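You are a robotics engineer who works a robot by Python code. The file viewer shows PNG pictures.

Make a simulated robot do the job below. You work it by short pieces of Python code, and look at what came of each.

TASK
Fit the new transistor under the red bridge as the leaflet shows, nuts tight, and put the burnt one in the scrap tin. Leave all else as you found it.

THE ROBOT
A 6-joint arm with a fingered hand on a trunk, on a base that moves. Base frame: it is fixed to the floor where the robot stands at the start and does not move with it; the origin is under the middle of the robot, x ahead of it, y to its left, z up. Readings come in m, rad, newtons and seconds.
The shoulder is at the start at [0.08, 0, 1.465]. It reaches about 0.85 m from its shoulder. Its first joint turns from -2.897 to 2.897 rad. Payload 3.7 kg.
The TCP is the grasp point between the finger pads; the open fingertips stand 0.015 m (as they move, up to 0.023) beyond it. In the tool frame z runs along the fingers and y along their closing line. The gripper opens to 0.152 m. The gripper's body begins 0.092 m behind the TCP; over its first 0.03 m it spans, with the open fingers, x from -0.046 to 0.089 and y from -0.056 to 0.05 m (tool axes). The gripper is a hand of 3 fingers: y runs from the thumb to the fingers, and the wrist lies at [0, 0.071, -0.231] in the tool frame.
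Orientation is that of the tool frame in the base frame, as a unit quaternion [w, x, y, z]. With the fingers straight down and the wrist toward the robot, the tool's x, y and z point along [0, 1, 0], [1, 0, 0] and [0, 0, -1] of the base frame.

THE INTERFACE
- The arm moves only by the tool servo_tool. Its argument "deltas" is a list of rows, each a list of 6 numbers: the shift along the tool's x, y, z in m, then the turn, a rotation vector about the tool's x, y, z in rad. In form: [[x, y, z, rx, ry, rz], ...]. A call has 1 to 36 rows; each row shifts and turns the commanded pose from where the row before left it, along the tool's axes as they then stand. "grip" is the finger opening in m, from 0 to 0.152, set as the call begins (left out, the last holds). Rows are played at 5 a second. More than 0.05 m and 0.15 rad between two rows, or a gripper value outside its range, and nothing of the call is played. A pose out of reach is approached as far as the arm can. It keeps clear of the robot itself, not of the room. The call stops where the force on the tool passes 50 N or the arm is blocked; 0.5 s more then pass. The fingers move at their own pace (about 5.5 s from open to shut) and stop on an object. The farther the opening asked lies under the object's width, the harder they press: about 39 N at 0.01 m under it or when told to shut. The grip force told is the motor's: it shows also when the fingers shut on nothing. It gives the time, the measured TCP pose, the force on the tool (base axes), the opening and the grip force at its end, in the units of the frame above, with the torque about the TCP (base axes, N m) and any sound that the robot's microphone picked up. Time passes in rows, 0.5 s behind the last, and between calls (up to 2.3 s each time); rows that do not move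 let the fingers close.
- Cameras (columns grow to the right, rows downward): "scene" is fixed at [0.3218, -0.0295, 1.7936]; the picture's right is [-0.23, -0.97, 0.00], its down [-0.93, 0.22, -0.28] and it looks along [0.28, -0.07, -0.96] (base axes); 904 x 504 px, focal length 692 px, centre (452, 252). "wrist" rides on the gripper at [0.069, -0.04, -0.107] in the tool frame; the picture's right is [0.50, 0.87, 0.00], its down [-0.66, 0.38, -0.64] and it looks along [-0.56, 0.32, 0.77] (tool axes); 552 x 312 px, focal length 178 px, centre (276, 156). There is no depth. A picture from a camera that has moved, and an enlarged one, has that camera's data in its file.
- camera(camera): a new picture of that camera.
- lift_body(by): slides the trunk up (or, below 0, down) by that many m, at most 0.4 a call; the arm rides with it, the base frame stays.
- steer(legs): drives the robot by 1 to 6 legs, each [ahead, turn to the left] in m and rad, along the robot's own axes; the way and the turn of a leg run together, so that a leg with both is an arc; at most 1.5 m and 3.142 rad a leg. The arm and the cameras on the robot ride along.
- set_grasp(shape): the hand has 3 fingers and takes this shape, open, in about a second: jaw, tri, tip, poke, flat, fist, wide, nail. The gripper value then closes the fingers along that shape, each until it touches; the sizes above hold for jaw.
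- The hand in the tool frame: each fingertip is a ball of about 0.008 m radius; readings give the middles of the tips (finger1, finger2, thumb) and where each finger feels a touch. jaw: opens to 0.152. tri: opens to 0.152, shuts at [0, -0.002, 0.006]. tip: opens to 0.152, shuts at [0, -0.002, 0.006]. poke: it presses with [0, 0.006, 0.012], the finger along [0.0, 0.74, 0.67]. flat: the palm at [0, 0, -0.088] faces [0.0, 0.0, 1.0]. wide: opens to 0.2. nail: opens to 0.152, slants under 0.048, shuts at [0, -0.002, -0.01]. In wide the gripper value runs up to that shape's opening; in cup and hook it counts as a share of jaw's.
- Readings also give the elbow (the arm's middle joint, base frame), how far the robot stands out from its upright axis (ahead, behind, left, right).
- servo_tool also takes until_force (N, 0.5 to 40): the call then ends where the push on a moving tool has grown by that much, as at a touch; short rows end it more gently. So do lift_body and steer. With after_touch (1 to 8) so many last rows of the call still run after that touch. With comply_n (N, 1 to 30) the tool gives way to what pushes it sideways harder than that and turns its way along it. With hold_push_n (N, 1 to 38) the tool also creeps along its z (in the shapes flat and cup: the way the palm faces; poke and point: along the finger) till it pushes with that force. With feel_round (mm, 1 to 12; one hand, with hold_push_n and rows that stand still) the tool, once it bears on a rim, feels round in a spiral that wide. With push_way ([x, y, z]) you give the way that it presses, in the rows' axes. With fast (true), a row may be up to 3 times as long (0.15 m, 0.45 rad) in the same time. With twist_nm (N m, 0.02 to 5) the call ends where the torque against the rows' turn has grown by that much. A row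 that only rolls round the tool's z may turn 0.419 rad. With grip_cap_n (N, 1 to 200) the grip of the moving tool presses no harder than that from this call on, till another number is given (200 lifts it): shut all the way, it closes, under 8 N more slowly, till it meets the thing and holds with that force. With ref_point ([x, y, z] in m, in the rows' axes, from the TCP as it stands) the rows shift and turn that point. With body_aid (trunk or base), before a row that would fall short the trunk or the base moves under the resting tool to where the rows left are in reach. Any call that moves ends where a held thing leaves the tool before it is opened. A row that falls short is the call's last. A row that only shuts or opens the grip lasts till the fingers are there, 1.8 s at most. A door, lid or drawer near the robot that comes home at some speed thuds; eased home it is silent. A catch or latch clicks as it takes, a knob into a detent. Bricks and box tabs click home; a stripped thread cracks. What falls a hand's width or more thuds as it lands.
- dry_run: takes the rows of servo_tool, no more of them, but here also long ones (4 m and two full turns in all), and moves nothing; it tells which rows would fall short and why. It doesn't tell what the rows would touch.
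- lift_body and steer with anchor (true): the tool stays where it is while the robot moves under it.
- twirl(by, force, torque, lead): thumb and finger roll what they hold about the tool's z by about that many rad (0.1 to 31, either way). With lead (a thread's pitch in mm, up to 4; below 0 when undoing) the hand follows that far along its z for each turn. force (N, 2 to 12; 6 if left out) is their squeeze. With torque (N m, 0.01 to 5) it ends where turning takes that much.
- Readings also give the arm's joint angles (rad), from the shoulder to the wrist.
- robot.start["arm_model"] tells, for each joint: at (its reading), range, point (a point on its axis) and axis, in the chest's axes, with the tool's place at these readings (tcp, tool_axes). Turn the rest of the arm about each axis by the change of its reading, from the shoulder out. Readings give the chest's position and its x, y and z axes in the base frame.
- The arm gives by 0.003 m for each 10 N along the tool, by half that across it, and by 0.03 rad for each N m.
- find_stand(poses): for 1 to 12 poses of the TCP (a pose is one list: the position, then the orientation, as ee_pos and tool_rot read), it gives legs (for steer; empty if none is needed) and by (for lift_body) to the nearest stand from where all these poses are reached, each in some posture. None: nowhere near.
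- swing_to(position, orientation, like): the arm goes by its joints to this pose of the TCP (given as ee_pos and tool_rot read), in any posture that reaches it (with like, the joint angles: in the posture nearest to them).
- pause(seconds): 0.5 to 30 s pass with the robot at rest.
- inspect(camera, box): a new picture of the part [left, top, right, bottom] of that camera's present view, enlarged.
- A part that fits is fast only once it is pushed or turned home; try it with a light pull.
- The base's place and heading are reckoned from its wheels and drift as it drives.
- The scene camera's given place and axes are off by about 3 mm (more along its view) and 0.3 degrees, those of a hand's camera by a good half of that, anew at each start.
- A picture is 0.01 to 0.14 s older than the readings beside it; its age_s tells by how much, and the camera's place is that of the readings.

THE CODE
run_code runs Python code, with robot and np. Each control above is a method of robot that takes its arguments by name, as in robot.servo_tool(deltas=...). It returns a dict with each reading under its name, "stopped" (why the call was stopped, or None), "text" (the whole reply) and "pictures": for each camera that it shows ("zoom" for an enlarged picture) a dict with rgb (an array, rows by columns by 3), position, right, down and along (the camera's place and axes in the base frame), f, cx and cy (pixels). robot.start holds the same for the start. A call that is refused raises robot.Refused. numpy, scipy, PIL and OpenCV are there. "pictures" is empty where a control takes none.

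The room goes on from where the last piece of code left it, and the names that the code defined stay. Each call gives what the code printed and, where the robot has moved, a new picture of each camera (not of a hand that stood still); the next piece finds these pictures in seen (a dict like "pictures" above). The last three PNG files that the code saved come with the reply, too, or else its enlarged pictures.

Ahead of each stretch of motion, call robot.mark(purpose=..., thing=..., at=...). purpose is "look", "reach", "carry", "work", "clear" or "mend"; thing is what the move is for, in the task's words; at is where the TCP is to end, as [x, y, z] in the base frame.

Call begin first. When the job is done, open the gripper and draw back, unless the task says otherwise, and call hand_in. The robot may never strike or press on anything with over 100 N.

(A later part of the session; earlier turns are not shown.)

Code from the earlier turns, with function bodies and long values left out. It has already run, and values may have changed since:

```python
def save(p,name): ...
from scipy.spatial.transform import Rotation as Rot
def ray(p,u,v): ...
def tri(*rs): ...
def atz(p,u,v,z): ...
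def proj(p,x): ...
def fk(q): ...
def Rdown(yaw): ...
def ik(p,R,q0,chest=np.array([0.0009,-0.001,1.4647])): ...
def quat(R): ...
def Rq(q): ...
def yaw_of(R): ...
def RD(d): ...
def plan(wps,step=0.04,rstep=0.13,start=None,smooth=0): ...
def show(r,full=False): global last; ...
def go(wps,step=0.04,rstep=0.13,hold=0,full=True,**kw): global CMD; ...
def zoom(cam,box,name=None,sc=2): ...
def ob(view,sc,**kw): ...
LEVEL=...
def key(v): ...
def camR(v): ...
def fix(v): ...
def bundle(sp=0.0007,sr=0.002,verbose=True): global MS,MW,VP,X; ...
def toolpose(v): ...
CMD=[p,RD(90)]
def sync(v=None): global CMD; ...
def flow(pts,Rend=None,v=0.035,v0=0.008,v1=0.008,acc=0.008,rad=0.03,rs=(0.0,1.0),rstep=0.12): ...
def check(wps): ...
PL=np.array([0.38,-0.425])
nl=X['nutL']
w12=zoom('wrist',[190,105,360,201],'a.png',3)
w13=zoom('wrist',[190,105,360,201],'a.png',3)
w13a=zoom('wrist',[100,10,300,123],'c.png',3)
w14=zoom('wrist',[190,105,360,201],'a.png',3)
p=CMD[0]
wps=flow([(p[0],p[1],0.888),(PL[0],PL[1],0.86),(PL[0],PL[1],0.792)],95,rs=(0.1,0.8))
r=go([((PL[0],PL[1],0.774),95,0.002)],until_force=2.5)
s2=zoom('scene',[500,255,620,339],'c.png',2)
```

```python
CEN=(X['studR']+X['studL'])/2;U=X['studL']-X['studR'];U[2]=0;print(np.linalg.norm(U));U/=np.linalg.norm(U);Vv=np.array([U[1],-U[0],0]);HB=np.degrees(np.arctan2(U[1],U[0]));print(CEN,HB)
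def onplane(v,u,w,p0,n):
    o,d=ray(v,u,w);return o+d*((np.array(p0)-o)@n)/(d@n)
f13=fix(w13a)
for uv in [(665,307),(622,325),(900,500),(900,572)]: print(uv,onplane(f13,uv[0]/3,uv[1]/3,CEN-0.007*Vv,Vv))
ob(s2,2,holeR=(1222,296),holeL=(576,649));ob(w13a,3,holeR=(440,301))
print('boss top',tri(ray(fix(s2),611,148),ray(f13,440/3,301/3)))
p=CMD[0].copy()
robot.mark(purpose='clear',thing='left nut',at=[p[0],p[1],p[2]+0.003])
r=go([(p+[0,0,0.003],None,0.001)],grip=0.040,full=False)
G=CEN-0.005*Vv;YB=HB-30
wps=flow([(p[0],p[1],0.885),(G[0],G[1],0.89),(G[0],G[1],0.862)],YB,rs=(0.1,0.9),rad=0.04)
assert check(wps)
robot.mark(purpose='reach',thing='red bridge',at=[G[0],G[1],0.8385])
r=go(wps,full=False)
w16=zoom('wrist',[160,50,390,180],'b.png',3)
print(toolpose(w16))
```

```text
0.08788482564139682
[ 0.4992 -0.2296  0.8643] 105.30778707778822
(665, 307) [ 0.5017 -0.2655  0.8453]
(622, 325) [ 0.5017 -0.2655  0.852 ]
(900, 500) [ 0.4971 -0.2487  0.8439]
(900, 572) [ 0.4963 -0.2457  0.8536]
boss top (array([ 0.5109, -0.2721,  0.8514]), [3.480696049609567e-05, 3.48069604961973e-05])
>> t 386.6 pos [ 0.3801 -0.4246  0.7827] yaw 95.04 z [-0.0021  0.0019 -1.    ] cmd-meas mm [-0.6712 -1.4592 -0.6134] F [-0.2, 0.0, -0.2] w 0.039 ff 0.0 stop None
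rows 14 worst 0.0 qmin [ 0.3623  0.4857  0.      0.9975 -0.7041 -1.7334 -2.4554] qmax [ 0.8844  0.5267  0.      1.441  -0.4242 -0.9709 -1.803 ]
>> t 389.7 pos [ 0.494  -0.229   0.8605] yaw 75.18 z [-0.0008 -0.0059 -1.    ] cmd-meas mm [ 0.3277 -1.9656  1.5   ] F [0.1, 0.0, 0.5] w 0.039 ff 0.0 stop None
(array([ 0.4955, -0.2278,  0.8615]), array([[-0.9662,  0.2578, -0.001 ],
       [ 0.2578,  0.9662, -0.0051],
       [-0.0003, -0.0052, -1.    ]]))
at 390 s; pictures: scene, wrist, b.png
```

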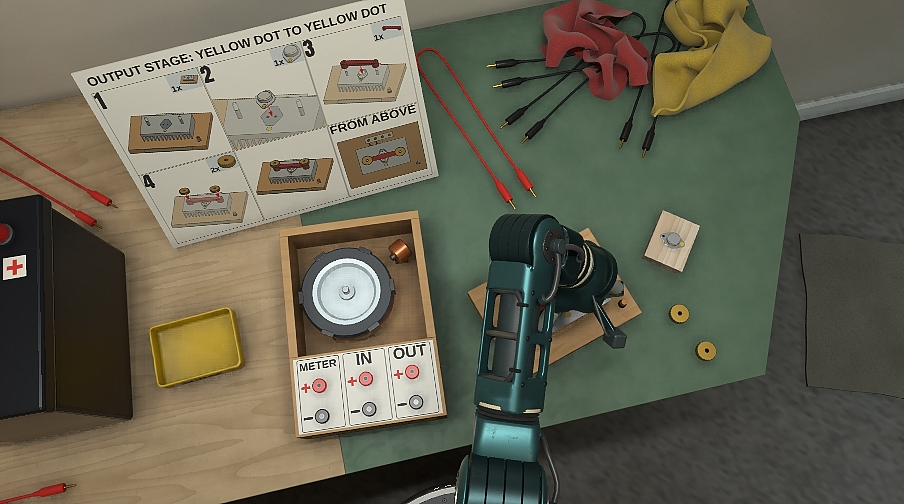

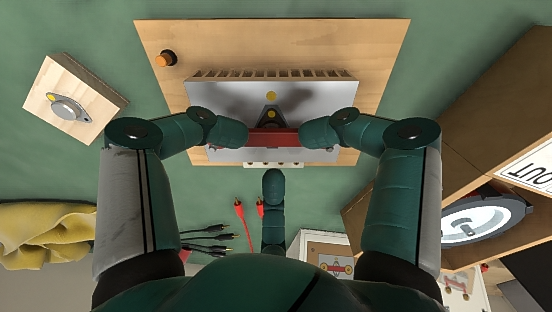

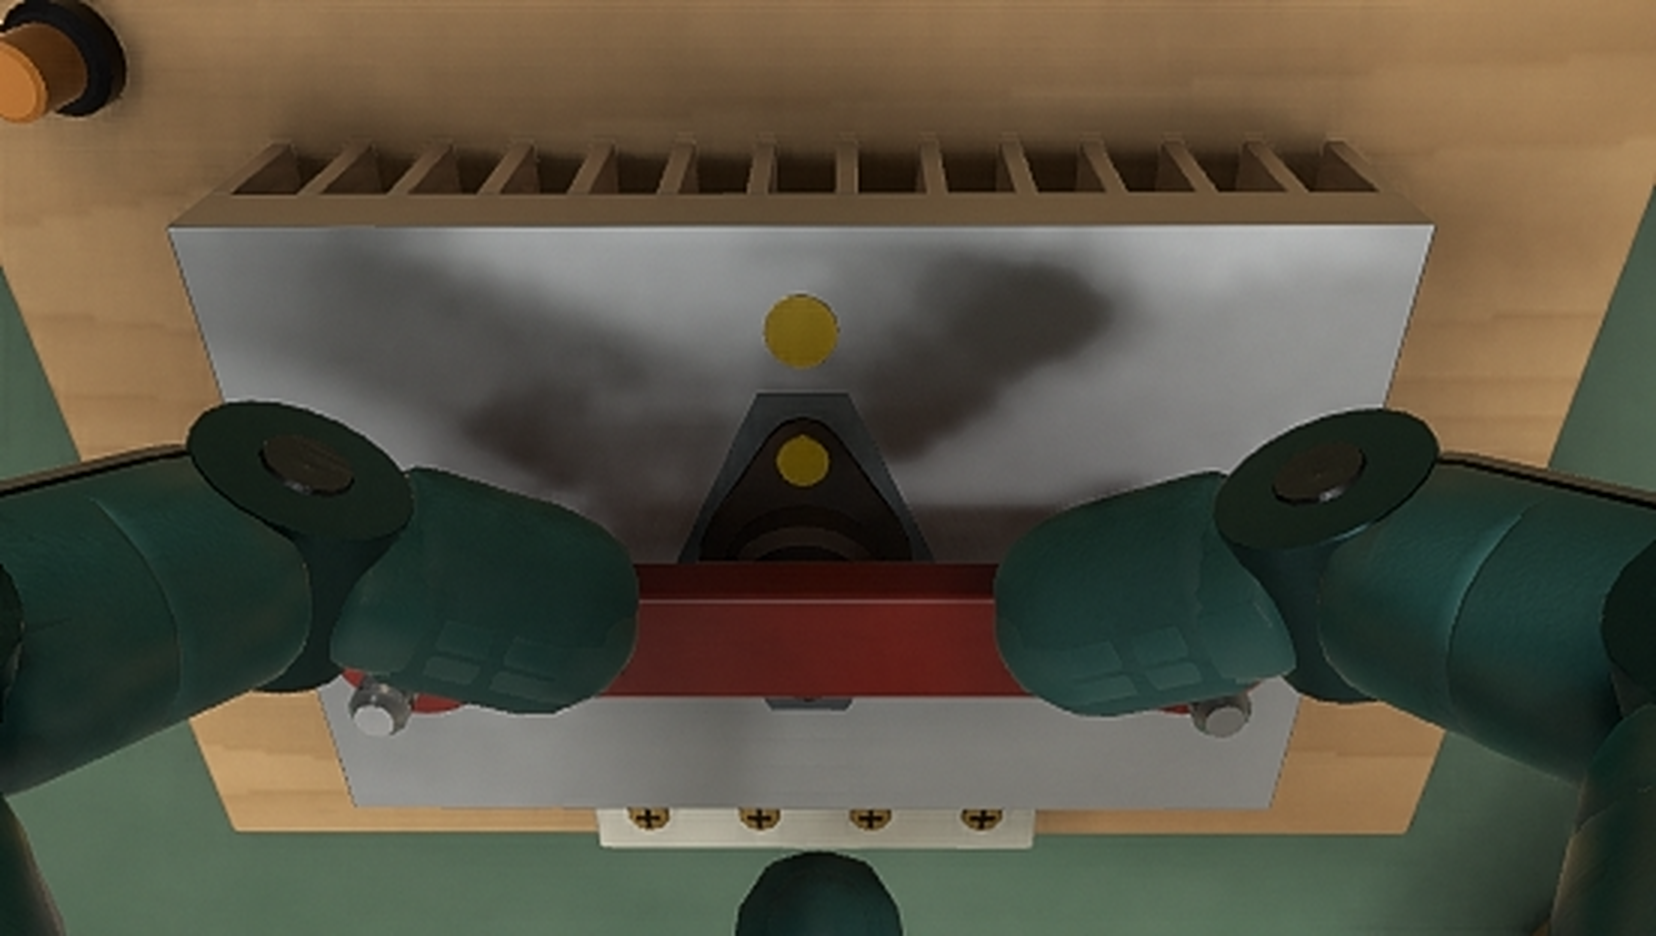

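```python
LEVEL.append(['holeR','holeL'])
ob(w16,3,dot=(801,331),tdot=(802,461),m3=(757,393),m4=(848,393),cFR=(168,227),cFL=(1435,225),cBR=(355,807),cBL=(1271,809),studR=(373,719),studL=(1225,722),m2=(769,710),m1=(848,710),bBR=(234,831),bBL=(1406,834))
bundle(verbose=['studR','studL'])
def frame():
    global CEN,U,Vv,HB
    CEN=(X['studR']+X['studL'])/2;U=X['studL']-X['studR'];U[2]=0;U/=np.linalg.norm(U);Vv=np.array([U[1],-U[0],0]);HB=np.degrees(np.arctan2(U[1],U[0]))
frame()
p,R=toolpose(w16);print(p,yaw_of(R),R[:,2],CMD[0])
def blend(p,R,w=0.7):
    global CMD
    CMD=[CMD[0]+(p-CMD[0])*w,CMD[1]@Rot.from_rotvec(w*Rot.from_matrix(CMD[1].T@R).as_rotvec()).as_matrix()]
blend(p,R)
G=CEN-0.005*Vv;YB=HB-30
r=go([((G[0],G[1],0.854),YB,0.008),((G[0],G[1],0.8385),YB,0.005)],until_force=4,full=False)
w17=zoom('wrist',[160,60,390,190],'a.png',3)
```

```text
cost 40.80999487256869 wrist [ 1.8641  0.8281  1.2381  2.933  -1.1309 -2.3889] sd [0.2773 1.3097 1.5069 1.4858 1.6613 1.8183] 
scene [ 1.0557 -0.1964 -2.7695  0.4898  1.7294 -2.3197]
[ 0.1888 -0.3192  1.0519] [ 0.0367 -0.0668 -0.7196  1.6194 -0.1494  1.4633]
[ 0.4183 -0.248   0.9687] [-0.5548  0.5677 -0.1472 -0.1499  0.2453 -0.4775]
[ 0.419  -0.2269  0.9597] [ 0.2154 -0.3252 -0.3376  1.4944 -0.3636  0.9405]
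[ 0.4196 -0.229   0.9831] [-0.5072 -0.3668  0.4121  0.2749 -0.5049 -0.3859]
[ 0.4402 -0.3113  0.9591] [-0.0724  1.0304  0.0846  0.1218  0.0349 -2.3153]
[ 0.4436 -0.3069  1.117 ] [-0.1494  0.5468  0.5817 -0.7311 -0.606   0.373 ]
[ 0.4448 -0.3061  0.9973] [-0.1673 -0.3938 -0.3176 -0.9736 -0.39    1.0569]
[ 0.4503 -0.2563  0.9612] [ 0.6482 -0.7726  0.4384 -0.4957  0.1988 -0.3088]
[ 0.4731 -0.3409  0.9624] [ 0.4822 -0.1182  0.1569  0.1432  0.6002 -1.4079]
studR [ 0.5109 -0.2719  0.8642] [0.6 0.4 2. ]
studL [ 0.4876 -0.1871  0.8641] [0.6 0.5 2. ]
[ 0.4959 -0.2282  0.862 ] 75.08778752502883 [-0.0008 -0.0051 -1.    ] [ 0.4943 -0.231   0.862 ]
>> t 391.3 pos [ 0.4937 -0.2328  0.8362] yaw 75.18 z [ 0.0008  0.0059 -1.    ] cmd-meas mm [0.7422 2.0171 2.3   ] F [-0.1, -0.8, 1.1] w 0.039 ff 0.1 stop None
at 391 s; pictures: scene, wrist, a.png
```

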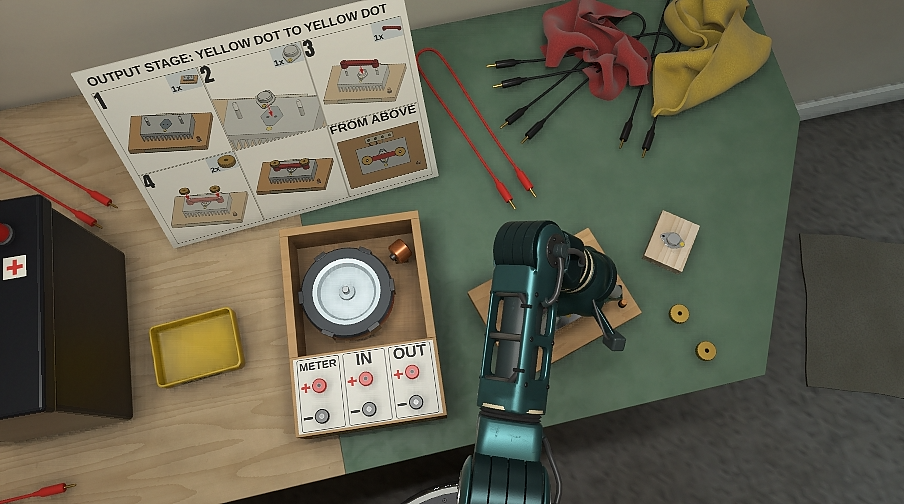

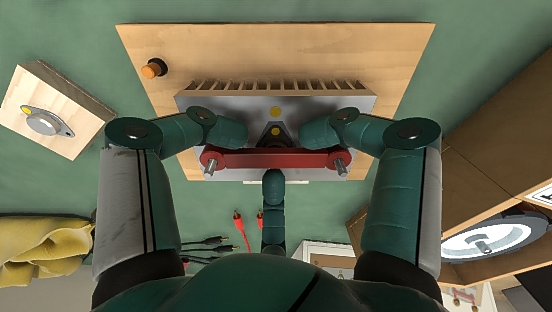

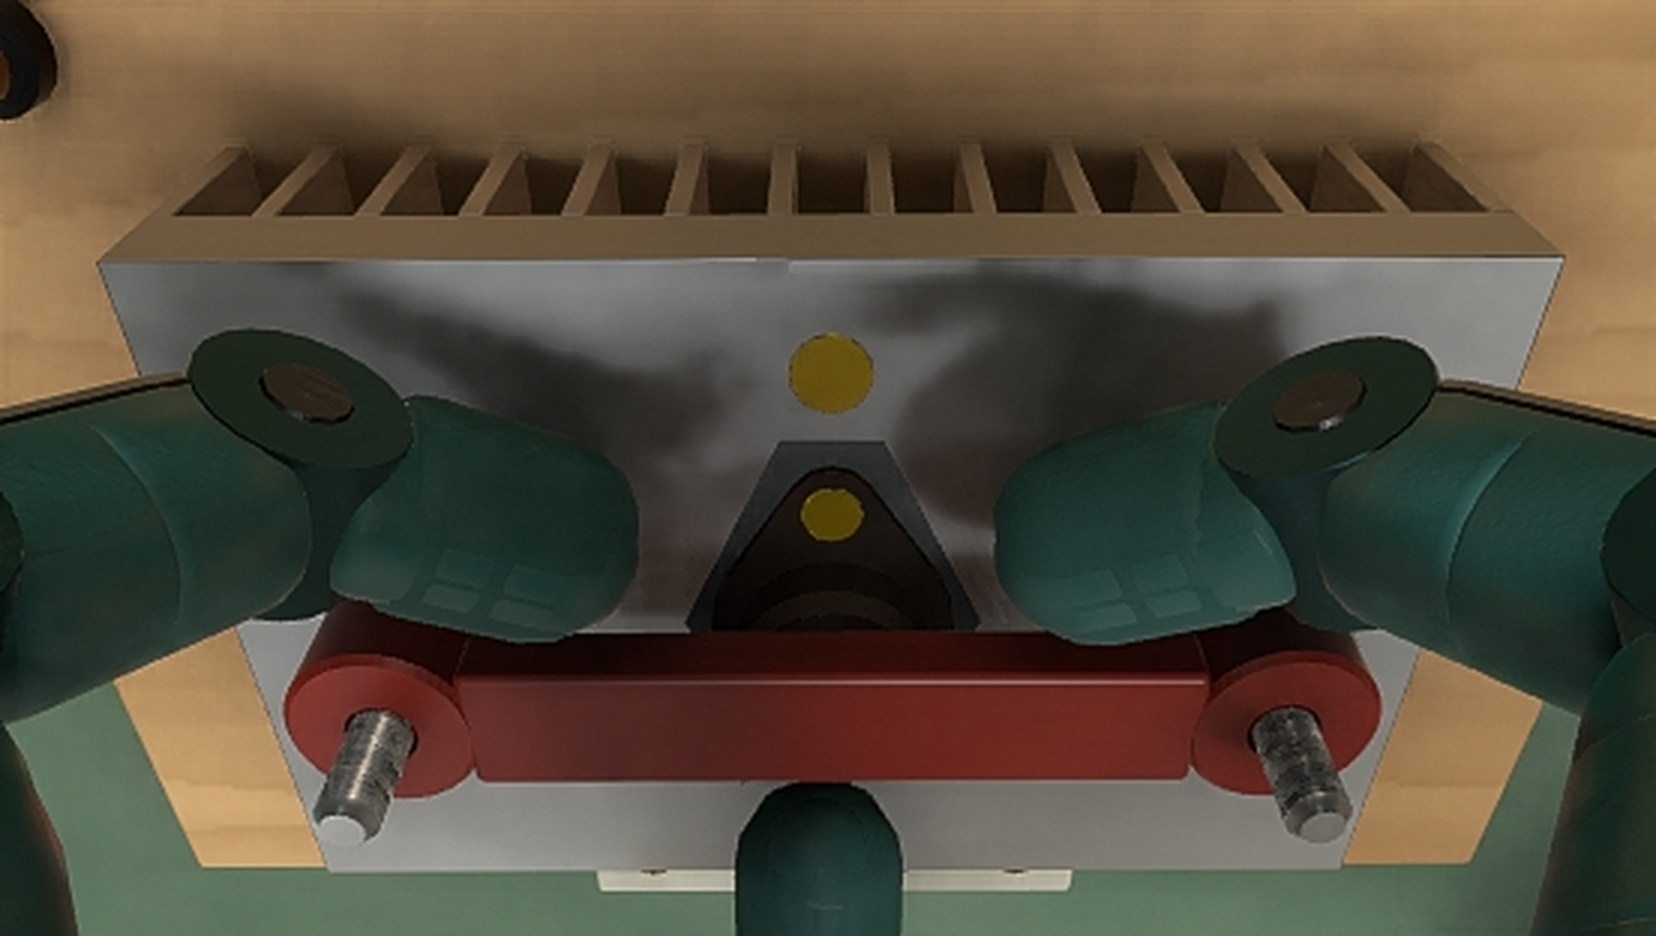

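```python
ob(w17,3,dot=(831,373),tdot=(832,514),m3=(779,441),m4=(883,441),cFR=(97,262),cFL=(1565,257),cBR=(329,872),cBL=(1340,867),studR=(341,830),studL=(1323,826),bBR=(202,866),bBL=(1471,862))
bundle(verbose=['studR','studL']);frame()
p,R=toolpose(w17);print(p,yaw_of(R),R[:,2],CMD[0],(p-CEN)@U,(p-CEN)@Vv)
r=go([],hold=4,grip=0.0,grip_cap_n=10)
w18=zoom('wrist',[160,60,390,190],'a.png',3)
```

```text
cost 43.57828203553186 wrist [ 1.9159  0.7944  1.2229  2.8944 -1.3484 -2.4551] sd [0.2707 1.304  1.5023 1.4409 1.606  1.7916] 
scene [ 1.1998 -0.0798 -2.4051  0.5128  1.7964 -2.2373]
[ 0.1888 -0.3192  1.0519] [ 0.0552 -0.0188 -0.7241  1.5947 -0.089   1.6069]
[ 0.4173 -0.254   0.9453] [ 0.3626  0.0886  0.8093 -0.0977 -0.3481 -0.8192]
[ 0.4183 -0.248   0.9687] [-0.6373  0.5576 -0.279  -0.1486  0.3405 -0.3478]
[ 0.419  -0.2269  0.9597] [ 0.1736 -0.338  -0.3912  1.529  -0.4842  0.9662]
[ 0.4196 -0.229   0.9831] [-0.5512 -0.3882  0.2795  0.2788 -0.488  -0.3475]
[ 0.4402 -0.3113  0.9591] [-0.0891  1.028  -0.0379  0.1723  0.1586 -2.1857]
[ 0.4436 -0.3069  1.117 ] [-0.1503  0.5026  0.5309 -0.6062 -0.519   0.4648]
[ 0.4448 -0.3061  0.9973] [-0.1909 -0.4237 -0.4411 -0.9762 -0.259   1.1838]
[ 0.4503 -0.2563  0.9612] [ 0.6799 -0.7991  0.3215 -0.5484  0.226  -0.2999]
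[ 0.4731 -0.3409  0.9624] [ 0.5529 -0.1117  0.0819  0.0886  0.6963 -1.3128]
studR [ 0.5107 -0.2719  0.8643] [0.6 0.4 2. ]
studL [ 0.4875 -0.1872  0.8642] [0.6 0.5 2. ]
[ 0.4953 -0.2321  0.8381] 75.08027213267115 [ 0.0025  0.0058 -1.    ] [ 0.4944 -0.2308  0.8385] -0.0014096901927193176 -0.004346674100417338
t: 394.3
ee_pos: [0.4928, -0.2309, 0.8362]
tool_rot: [0.0, 0.129, 0.992, 0.002]
wrist_force: [-4.1, 1.8, 1.6]
mean force: [-2.25, 0.71, 1.13]
ft_torque: [0.03, -0.1, 0.08]
width: 0.0157
finger_force: 9.4
shape: nail
fingertips: [[0.0098, 0.0062, -0.0081], [-0.0183, 0.0107, -0.0098], [-0.0002, -0.0133, -0.0133]]
touch: [[0.0038, 0.0082, -0.0029], [-0.0134, 0.0077, -0.0038], [-0.0067, -0.01, -0.0129]]
joint angles: [0.367, 0.511, 0.0, 1.203, -0.689, -1.613, -1.745]
elbow: [0.2604, -0.0751, 1.065]
joints allow a turn about the tool's z of: [1.396, -1.222]
trunk travel left (down, up): [-0.706, 0.134]
robot x, y, heading: [0.0006, -0.003, -0.0]
stands out: [0.569, 0.268, 0.304, 0.305]
chest position: [-0.0008, -0.0, 1.3458]
chest axes: [[1.0, 0.0, 0.0008], [0.0, 1.0, -0.0002], [-0.0008, 0.0002, 1.0]]
>> t 394.3 pos [ 0.4928 -0.2309  0.8362] yaw 75.18 z [ 0.0005  0.004  -1.    ] cmd-meas mm [1.6422 0.1171 2.3   ] F [-4.1, 1.8, 1.6] w 0.0157 ff 9.4 stop None
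at 394 s; pictures: scene, wrist, a.png
```

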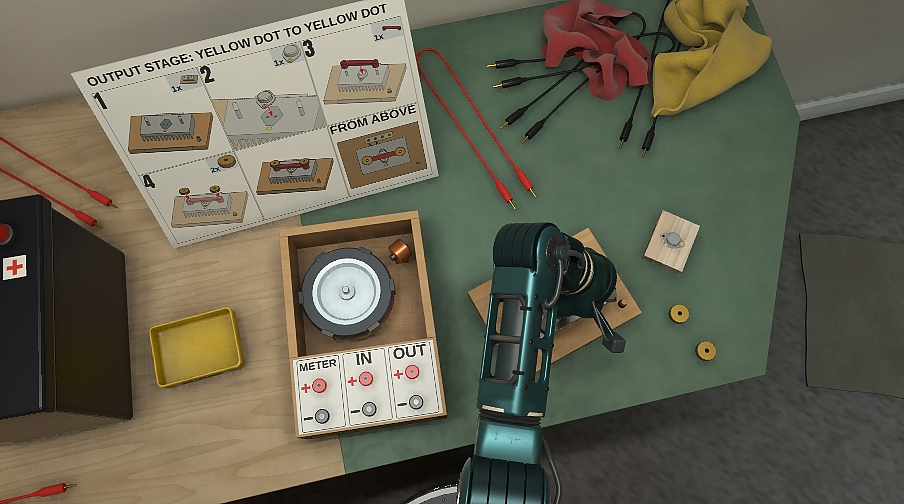

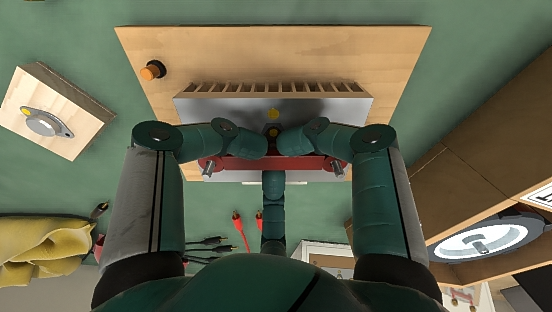

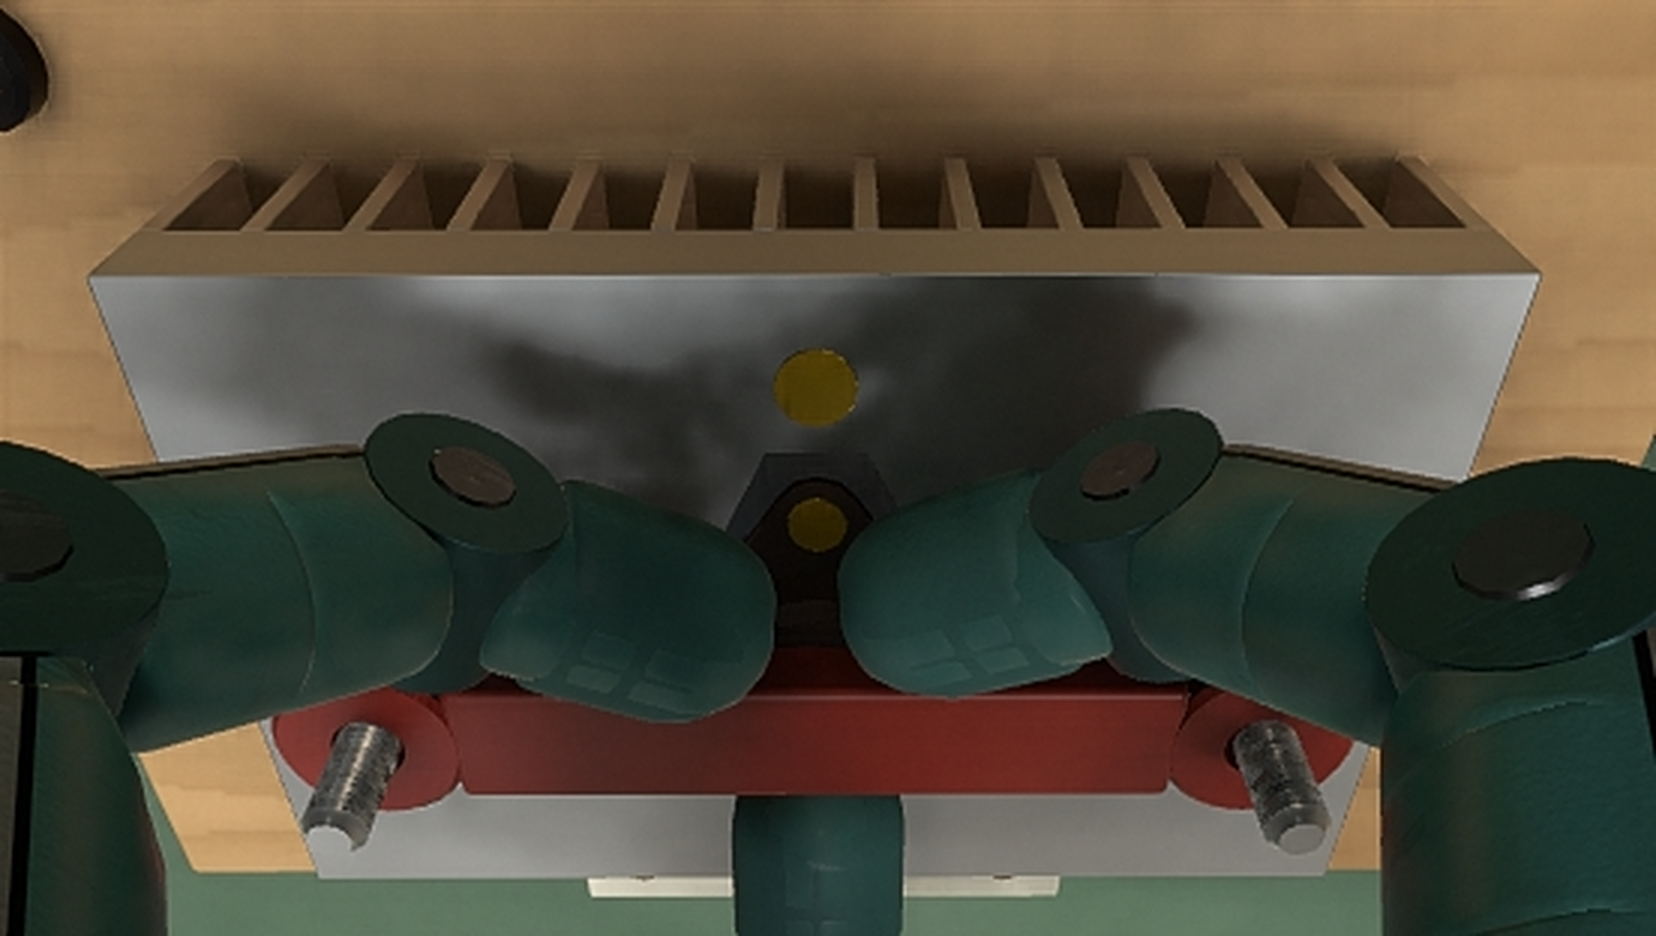

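```python
t=CMD[0]+0.0007*Vv+[0,0,0.0033]
robot.mark(purpose='mend',thing='red bridge',at=list(map(float,t)))
r=go([(CMD[0],None),(CMD[0],None),(t,None,0.002)],grip=0.029,full=False)
r=go([],hold=4,grip=0.0,grip_cap_n=10)
w19=zoom('wrist',[160,60,390,190],'a.png',3)
```

```text
>> t 396.7 pos [ 0.4943 -0.2316  0.8403] yaw 75.07 z [ 0.0045  0.0034 -1.    ] cmd-meas mm [0.8174 1.002  1.5   ] F [-0.4, -0.4, -0.9] w 0.0302 ff 0.1 stop None
t: 399.2
ee_pos: [0.4922, -0.2326, 0.8394]
tool_rot: [-0.001, 0.129, 0.992, 0.003]
wrist_force: [-4.2, 1.9, 0.2]
mean force: [-2.85, 0.75, 0.53]
ft_torque: [-0.03, -0.05, 0.03]
width: 0.0137
finger_force: 10.0
shape: nail
fingertips: [[0.0096, 0.0066, -0.0089], [-0.018, 0.0094, -0.0106], [0.0, -0.0128, -0.0126]]
touch: [[0.0033, 0.0086, -0.0056], [-0.0125, 0.0068, -0.0075], [-0.0053, -0.0066, -0.0049]]
joint angles: [0.367, 0.511, 0.0, 1.216, -0.691, -1.627, -1.756]
elbow: [0.266, -0.073, 1.0647]
joints allow a turn about the tool's z of: [1.571, -1.047]
trunk travel left (down, up): [-0.706, 0.134]
robot x, y, heading: [0.0006, -0.003, -0.0]
stands out: [0.568, 0.268, 0.304, 0.304]
chest position: [-0.0001, -0.001, 1.3461]
chest axes: [[1.0, 0.0, 0.0007], [0.0, 1.0, -0.0002], [-0.0007, 0.0002, 1.0]]
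>> t 399.2 pos [ 0.4922 -0.2326  0.8394] yaw 75.18 z [-0.0012  0.0062 -1.    ] cmd-meas mm [2.9174 2.002  2.4   ] F [-4.2, 1.9, 0.2] w 0.0137 ff 10.0 stop None
at 399 s; pictures: scene, wrist, a.png
```

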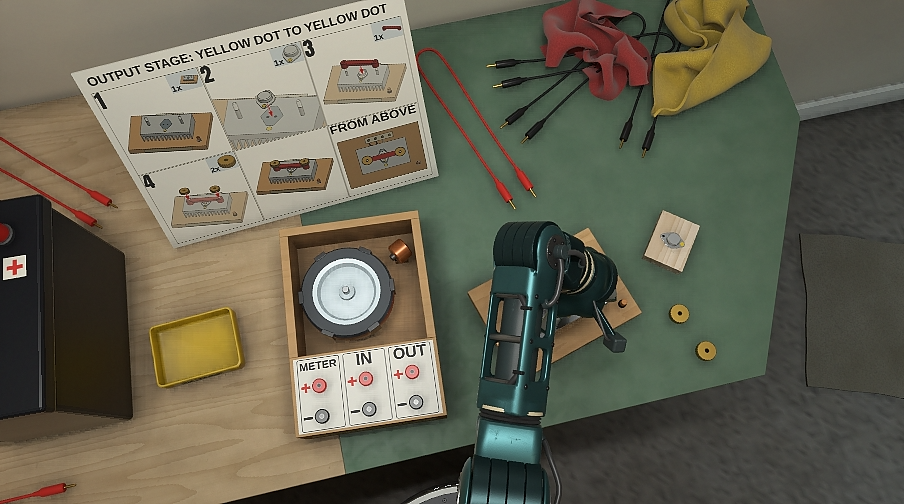

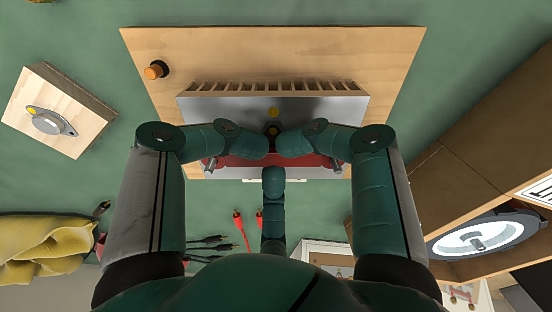

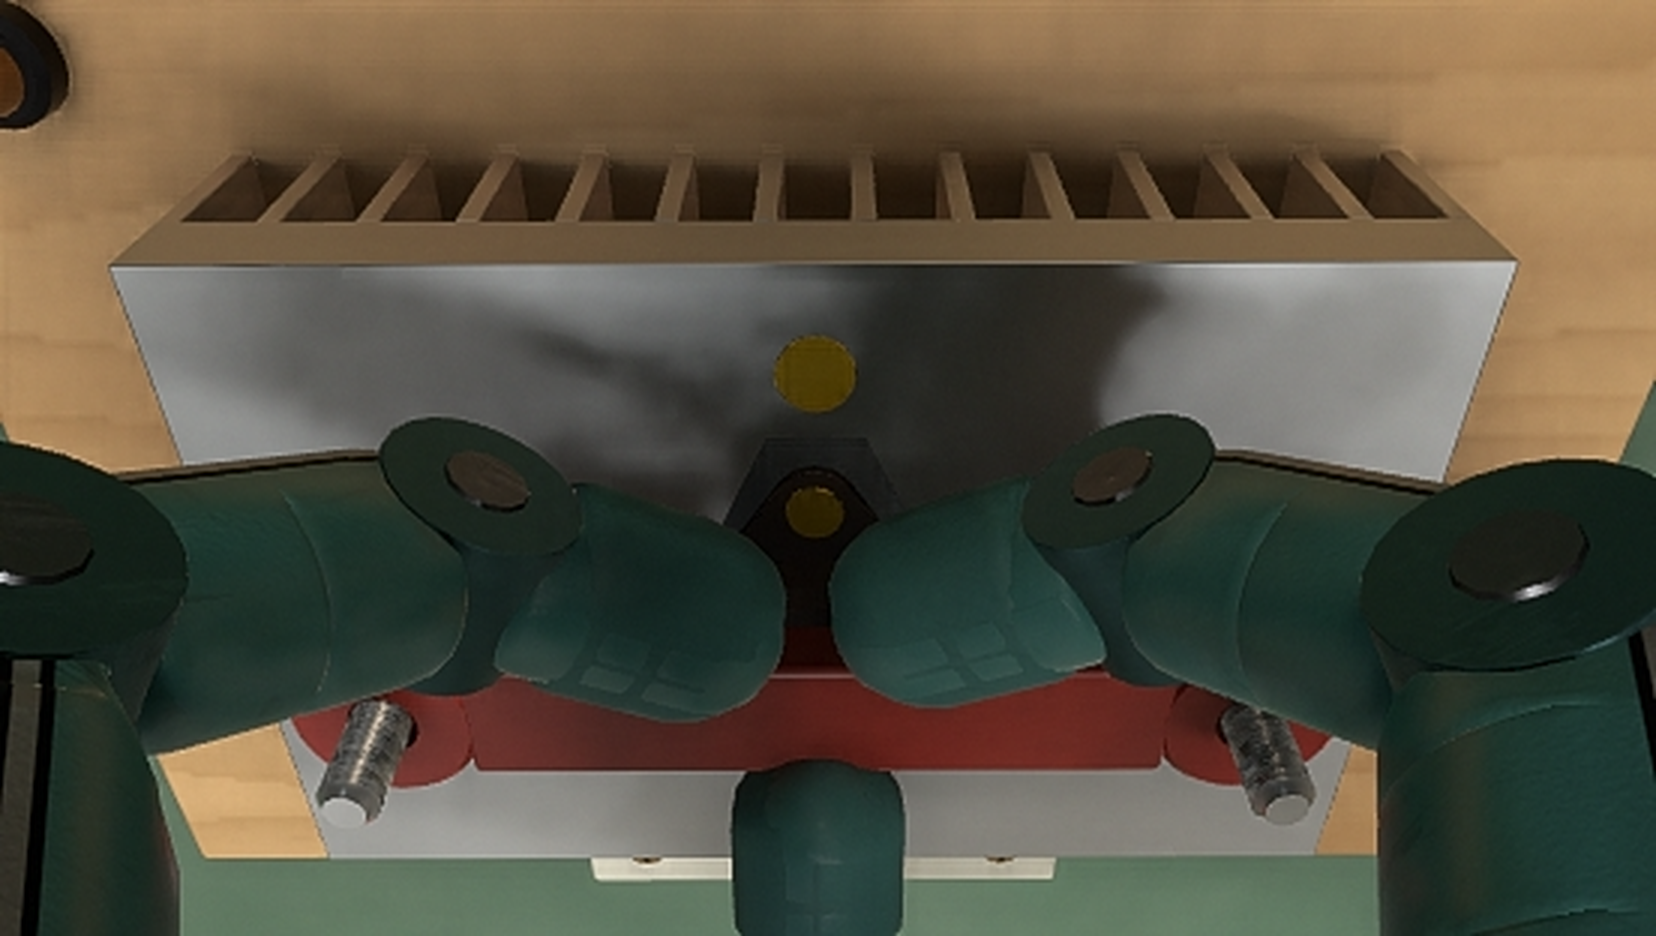

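```python
PB=np.array([0.385,-0.295])
robot.mark(purpose='carry',thing='red bridge',at=[PB[0],PB[1],0.791])
GB=[CMD[0].copy(),CMD[1].copy()]
r=go([(CMD[0]+[0,0,0.022],None,0.004)],until_force=8)
w20=zoom('wrist',[160,60,390,190],'a.png',3)
```

```text
t: 400.9
ee_pos: [0.492, -0.232, 0.8619]
tool_rot: [-0.001, 0.129, 0.992, 0.003]
wrist_force: [-3.6, -1.0, -1.2]
ft_torque: [0.01, -0.02, -0.06]
width: 0.0129
finger_force: 10.1
shape: nail
fingertips: [[0.0095, 0.0045, -0.0096], [-0.018, 0.0094, -0.0106], [0.0, -0.0128, -0.0126]]
touch: [[0.0031, 0.009, -0.0076], [-0.013, 0.007, -0.009], [-0.005, -0.0067, -0.0037]]
joint angles: [0.365, 0.517, 0.0, 1.288, -0.695, -1.688, -1.803]
elbow: [0.2642, -0.0712, 1.0669]
joints allow a turn about the tool's z of: [0.698, -1.047]
trunk travel left (down, up): [-0.706, 0.134]
robot x, y, heading: [0.0006, -0.003, -0.0]
stands out: [0.568, 0.268, 0.304, 0.304]
chest position: [-0.0006, -0.001, 1.3453]
chest axes: [[1.0, -0.0001, 0.0004], [0.0001, 1.0, 0.0003], [-0.0004, -0.0003, 1.0]]
>> t 400.9 pos [ 0.492  -0.232   0.8619] yaw 75.18 z [-0.0012  0.0062 -1.    ] cmd-meas mm [3.1174 1.402  1.9   ] F [-3.6, -1.0, -1.2] w 0.0129 ff 10.1 stop None
at 401 s; pictures: scene, wrist, a.png
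```

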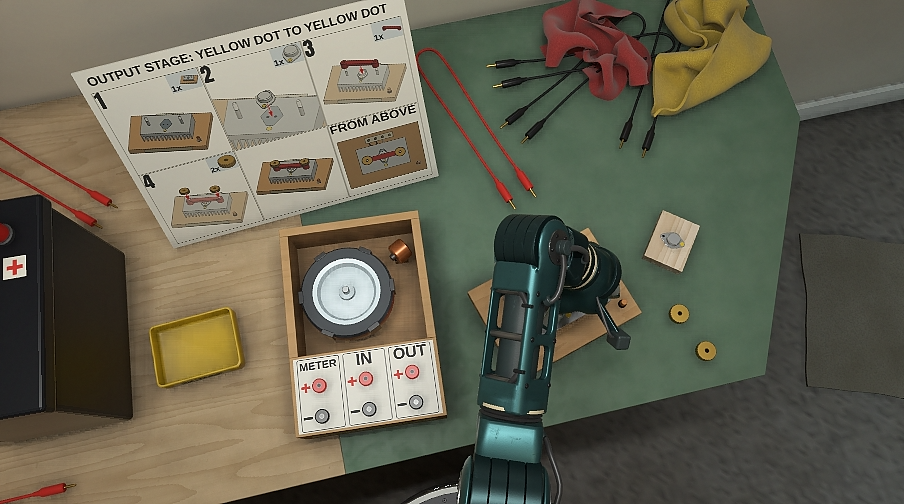

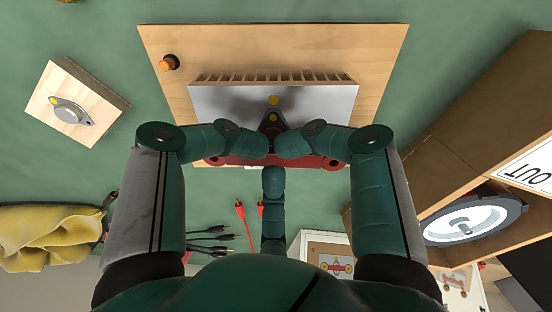

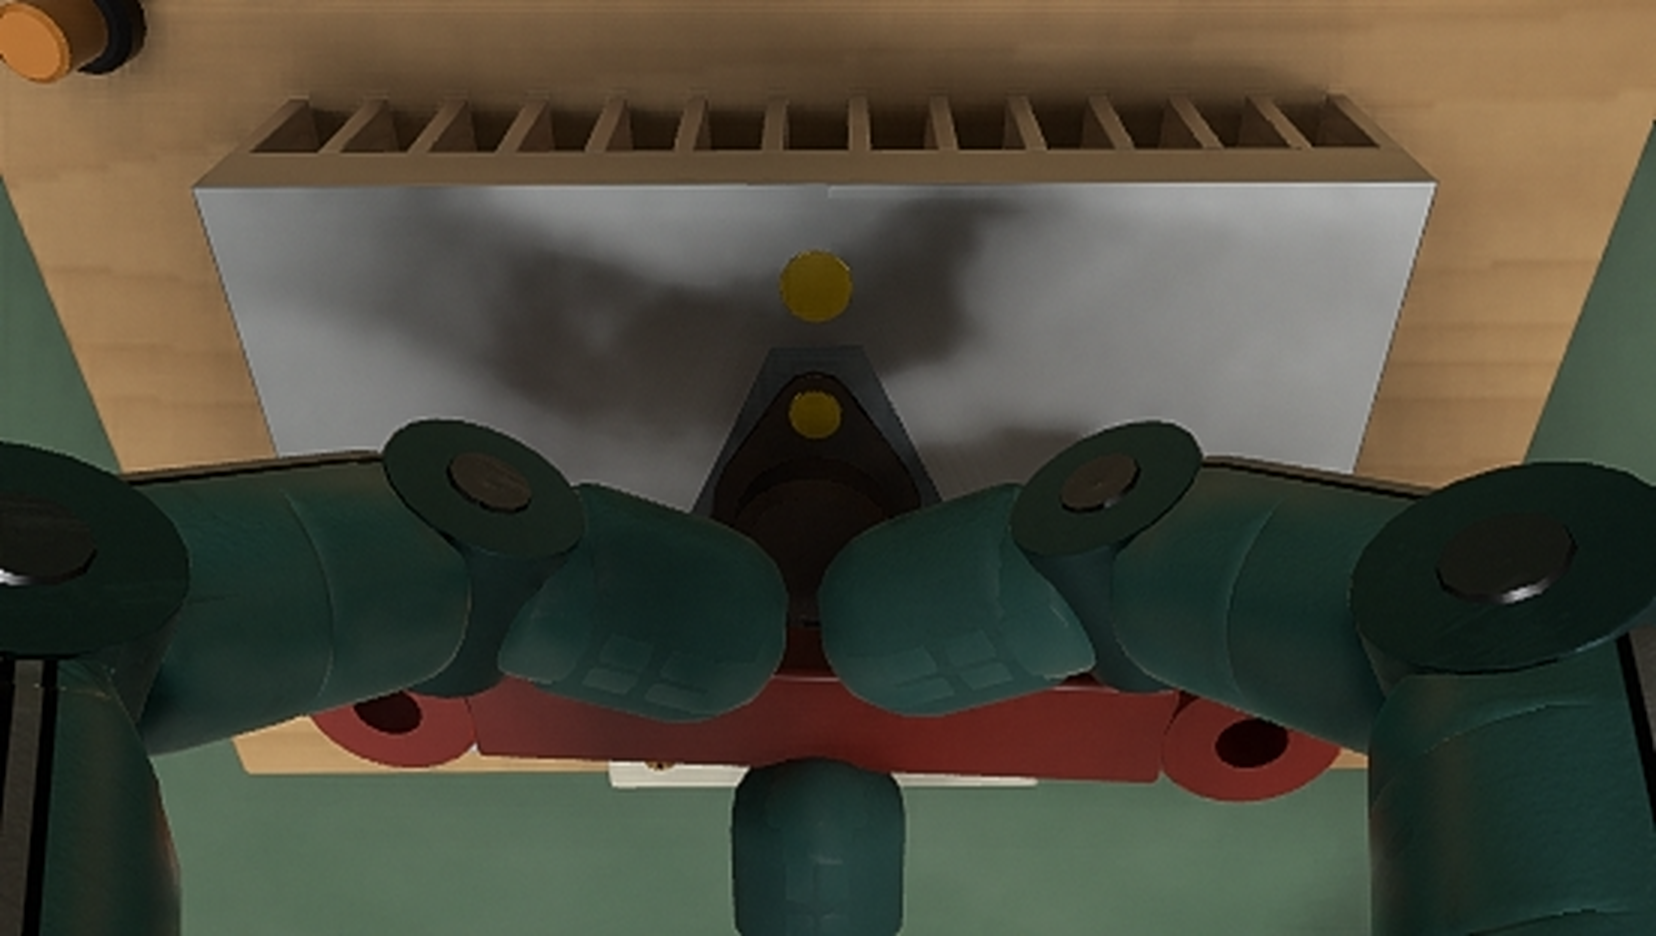

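```python
p=CMD[0].copy()
r=go([(p-0.0018*Vv+[0,0,0.002],None,0.002),(p-0.0018*Vv+[0,0,0.024],None,0.004)],until_force=8)
w21=zoom('wrist',[160,60,390,190],'a.png',3)
```

```text
t: 403.0
ee_pos: [0.4925, -0.2325, 0.8868]
tool_rot: [0.0, 0.128, 0.992, 0.002]
wrist_force: [-0.8, -1.1, -0.9]
ft_torque: [0.0, 0.02, 0.02]
width: 0.0136
finger_force: 7.0
shape: nail
fingertips: [[0.0096, 0.0046, -0.0104], [-0.018, 0.0094, -0.0106], [0.0, -0.0128, -0.0126]]
touch: [[0.0026, 0.0062, -0.0076], [-0.0126, 0.0072, -0.0094], [-0.0059, -0.0067, -0.0054]]
joint angles: [0.367, 0.525, 0.0, 1.368, -0.703, -1.751, -1.861]
elbow: [0.2689, -0.0731, 1.067]
joints allow a turn about the tool's z of: [0.524, -1.047]
trunk travel left (down, up): [-0.706, 0.134]
robot x, y, heading: [0.0006, -0.003, -0.0]
stands out: [0.569, 0.268, 0.304, 0.304]
chest position: [-0.0001, -0.0007, 1.3453]
chest axes: [[1.0, 0.0, -0.0001], [0.0, 1.0, 0.0001], [0.0001, -0.0001, 1.0]]
>> t 403.0 pos [ 0.4925 -0.2325  0.8868] yaw 75.30 z [ 0.0005  0.004  -1.    ] cmd-meas mm [0.8813 1.4266 1.    ] F [-0.8, -1.1, -0.9] w 0.0136 ff 7.0 stop None
at 403 s; pictures: scene, wrist, a.png
```

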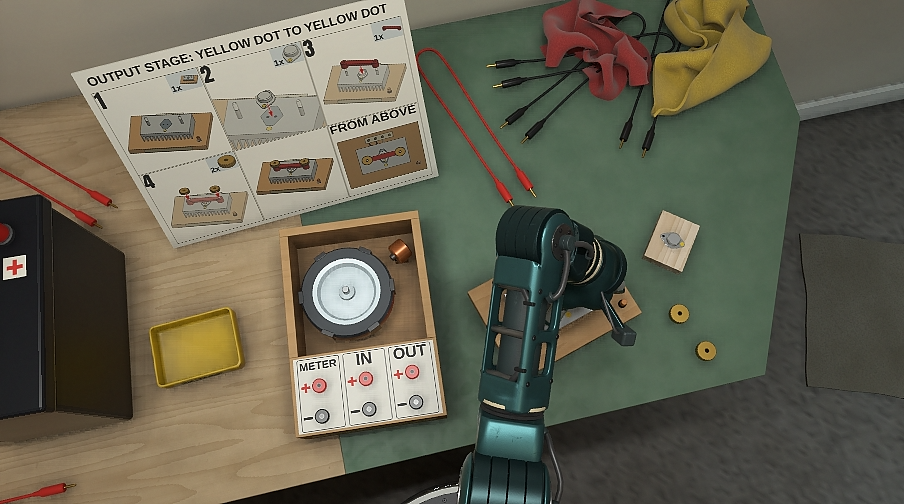

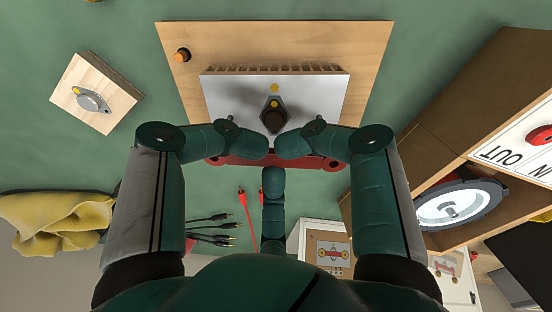

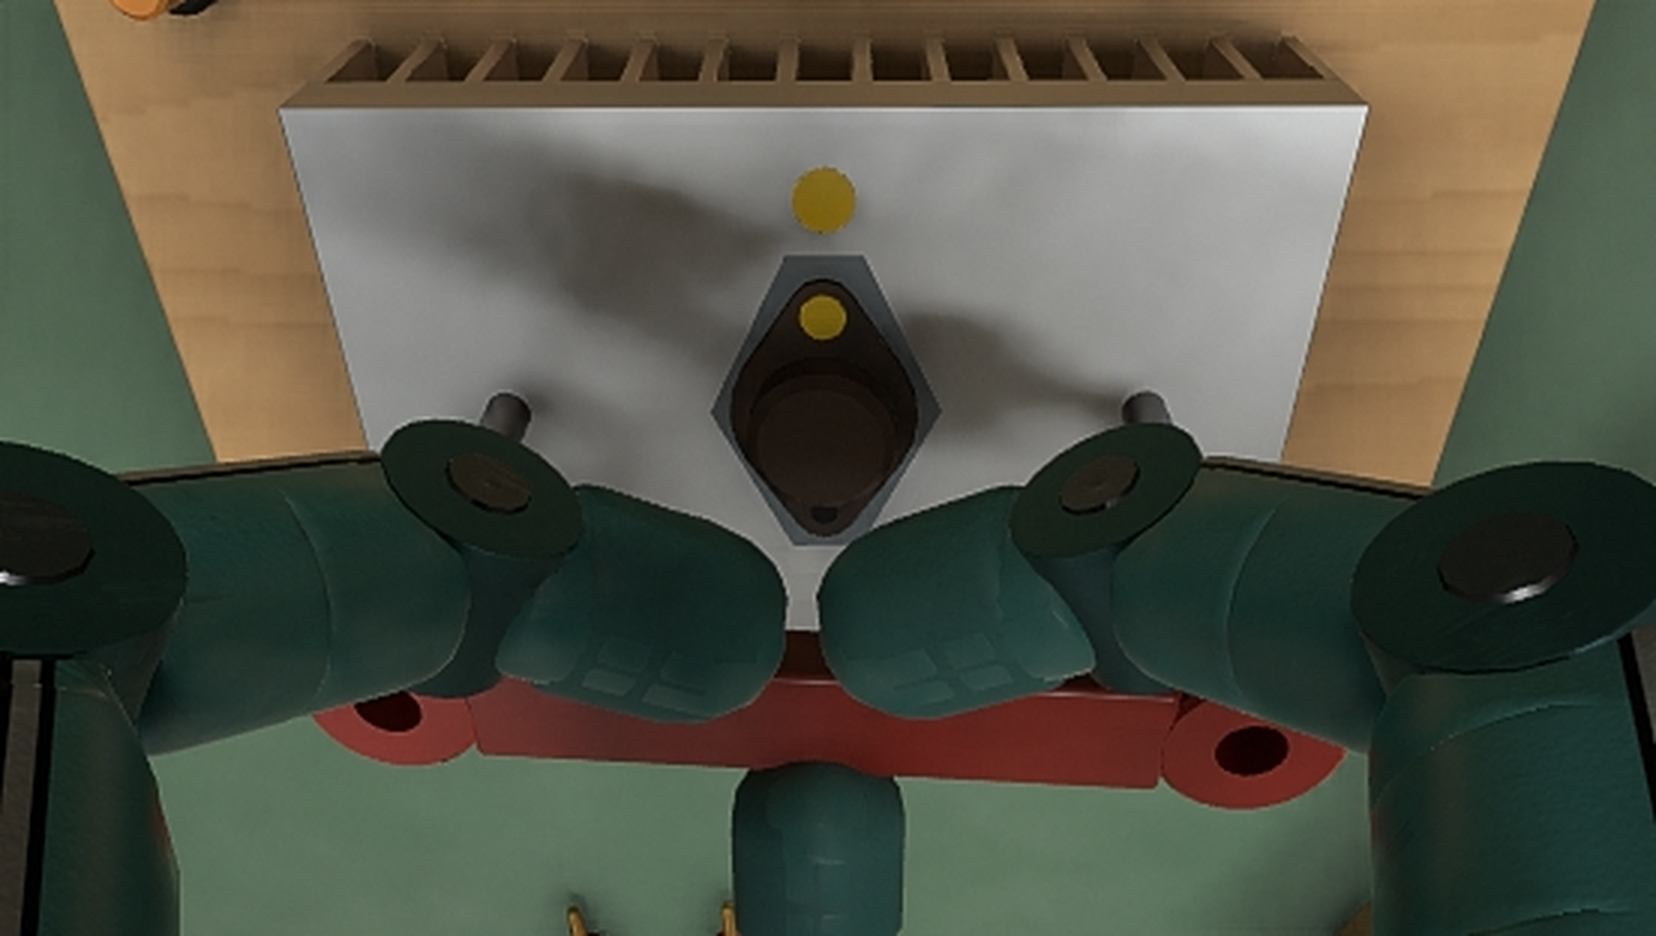

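```python
w21b=zoom('wrist',[220,80,330,142],'c.png',3)
ob(w21,3,dot=(824,200),tdot=(822,317),m3=(784,255),m4=(864,255),cFR=(279,107),cFL=(1369,103),mR=(711,411),mL=(942,411),m2=(794,545))
PB=np.array([0.373,-0.295])
p=CMD[0].copy()
wps=flow([(PB[0],PB[1],0.885),(PB[0],PB[1],0.803)],YB,rad=0.05,v=0.03)
assert check(wps)
robot.mark(purpose='carry',thing='red bridge',at=[PB[0],PB[1],0.791])
r=go(wps,full=False)
r=go([((PB[0],PB[1],0.786),YB,0.002)],until_force=2.5)
w22=zoom('wrist',[160,60,390,190],'a.png',3)
s3=zoom('scene',[500,255,620,339],'b.png',2)
```

```text
rows 11 worst 0.0 qmin [ 0.3724  0.257   0.      1.3982 -0.7067 -1.7558 -2.0976] qmax [ 0.6285  0.51    0.      1.6852 -0.642  -1.4687 -1.8772]
>> t 405.6 pos [ 0.3714 -0.2957  0.8012] yaw 75.18 z [-0.0003 -0.002  -1.    ] cmd-meas mm [1.6 0.7 1.8] F [0.5, -0.5, 0.0] w 0.0136 ff 7.1 stop None
t: 408.1
ee_pos: [0.372, -0.2964, 0.7884]
tool_rot: [0.001, 0.13, 0.991, -0.001]
wrist_force: [0.7, -0.1, 1.7]
ft_torque: [0.0, -0.02, -0.02]
width: 0.0136
finger_force: 9.0
shape: nail
fingertips: [[0.0086, 0.005, -0.0102], [-0.0183, 0.0098, -0.0111], [0.0002, -0.0118, -0.012]]
touch: [[0.0031, 0.0068, -0.0075], [-0.0124, 0.0079, -0.0094], [-0.0053, -0.0067, -0.0056]]
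joint angles: [0.635, 0.258, 0.0, 1.422, -0.651, -1.419, -1.93]
elbow: [0.1791, -0.0723, 1.0238]
joints allow a turn about the tool's z of: [1.222, -0.873]
trunk travel left (down, up): [-0.706, 0.134]
robot x, y, heading: [0.0006, -0.003, -0.0]
stands out: [0.448, 0.268, 0.304, 0.368]
chest position: [0.0009, -0.0008, 1.3456]
chest axes: [[1.0, 0.0, 0.0001], [0.0, 1.0, 0.0], [-0.0001, 0.0, 1.0]]
stopped in row 9: the force on the tool changed by as much as was asked; the commanded pose now lies on the row's line, as far along as the tool got
>> t 408.1 pos [ 0.372  -0.2964  0.7884] yaw 75.05 z [ 0.0017 -0.0022 -1.    ] cmd-meas mm [ 1.   1.4 -2.4] F [0.7, -0.1, 1.7] w 0.0136 ff 9.0 stop stopped in row 9: the force on the tool changed by as much as was asked; the commanded pose now lies on the row's line, as far along as the tool got
at 408 s; pictures: scene, wrist, c.png, a.png, b.png
```

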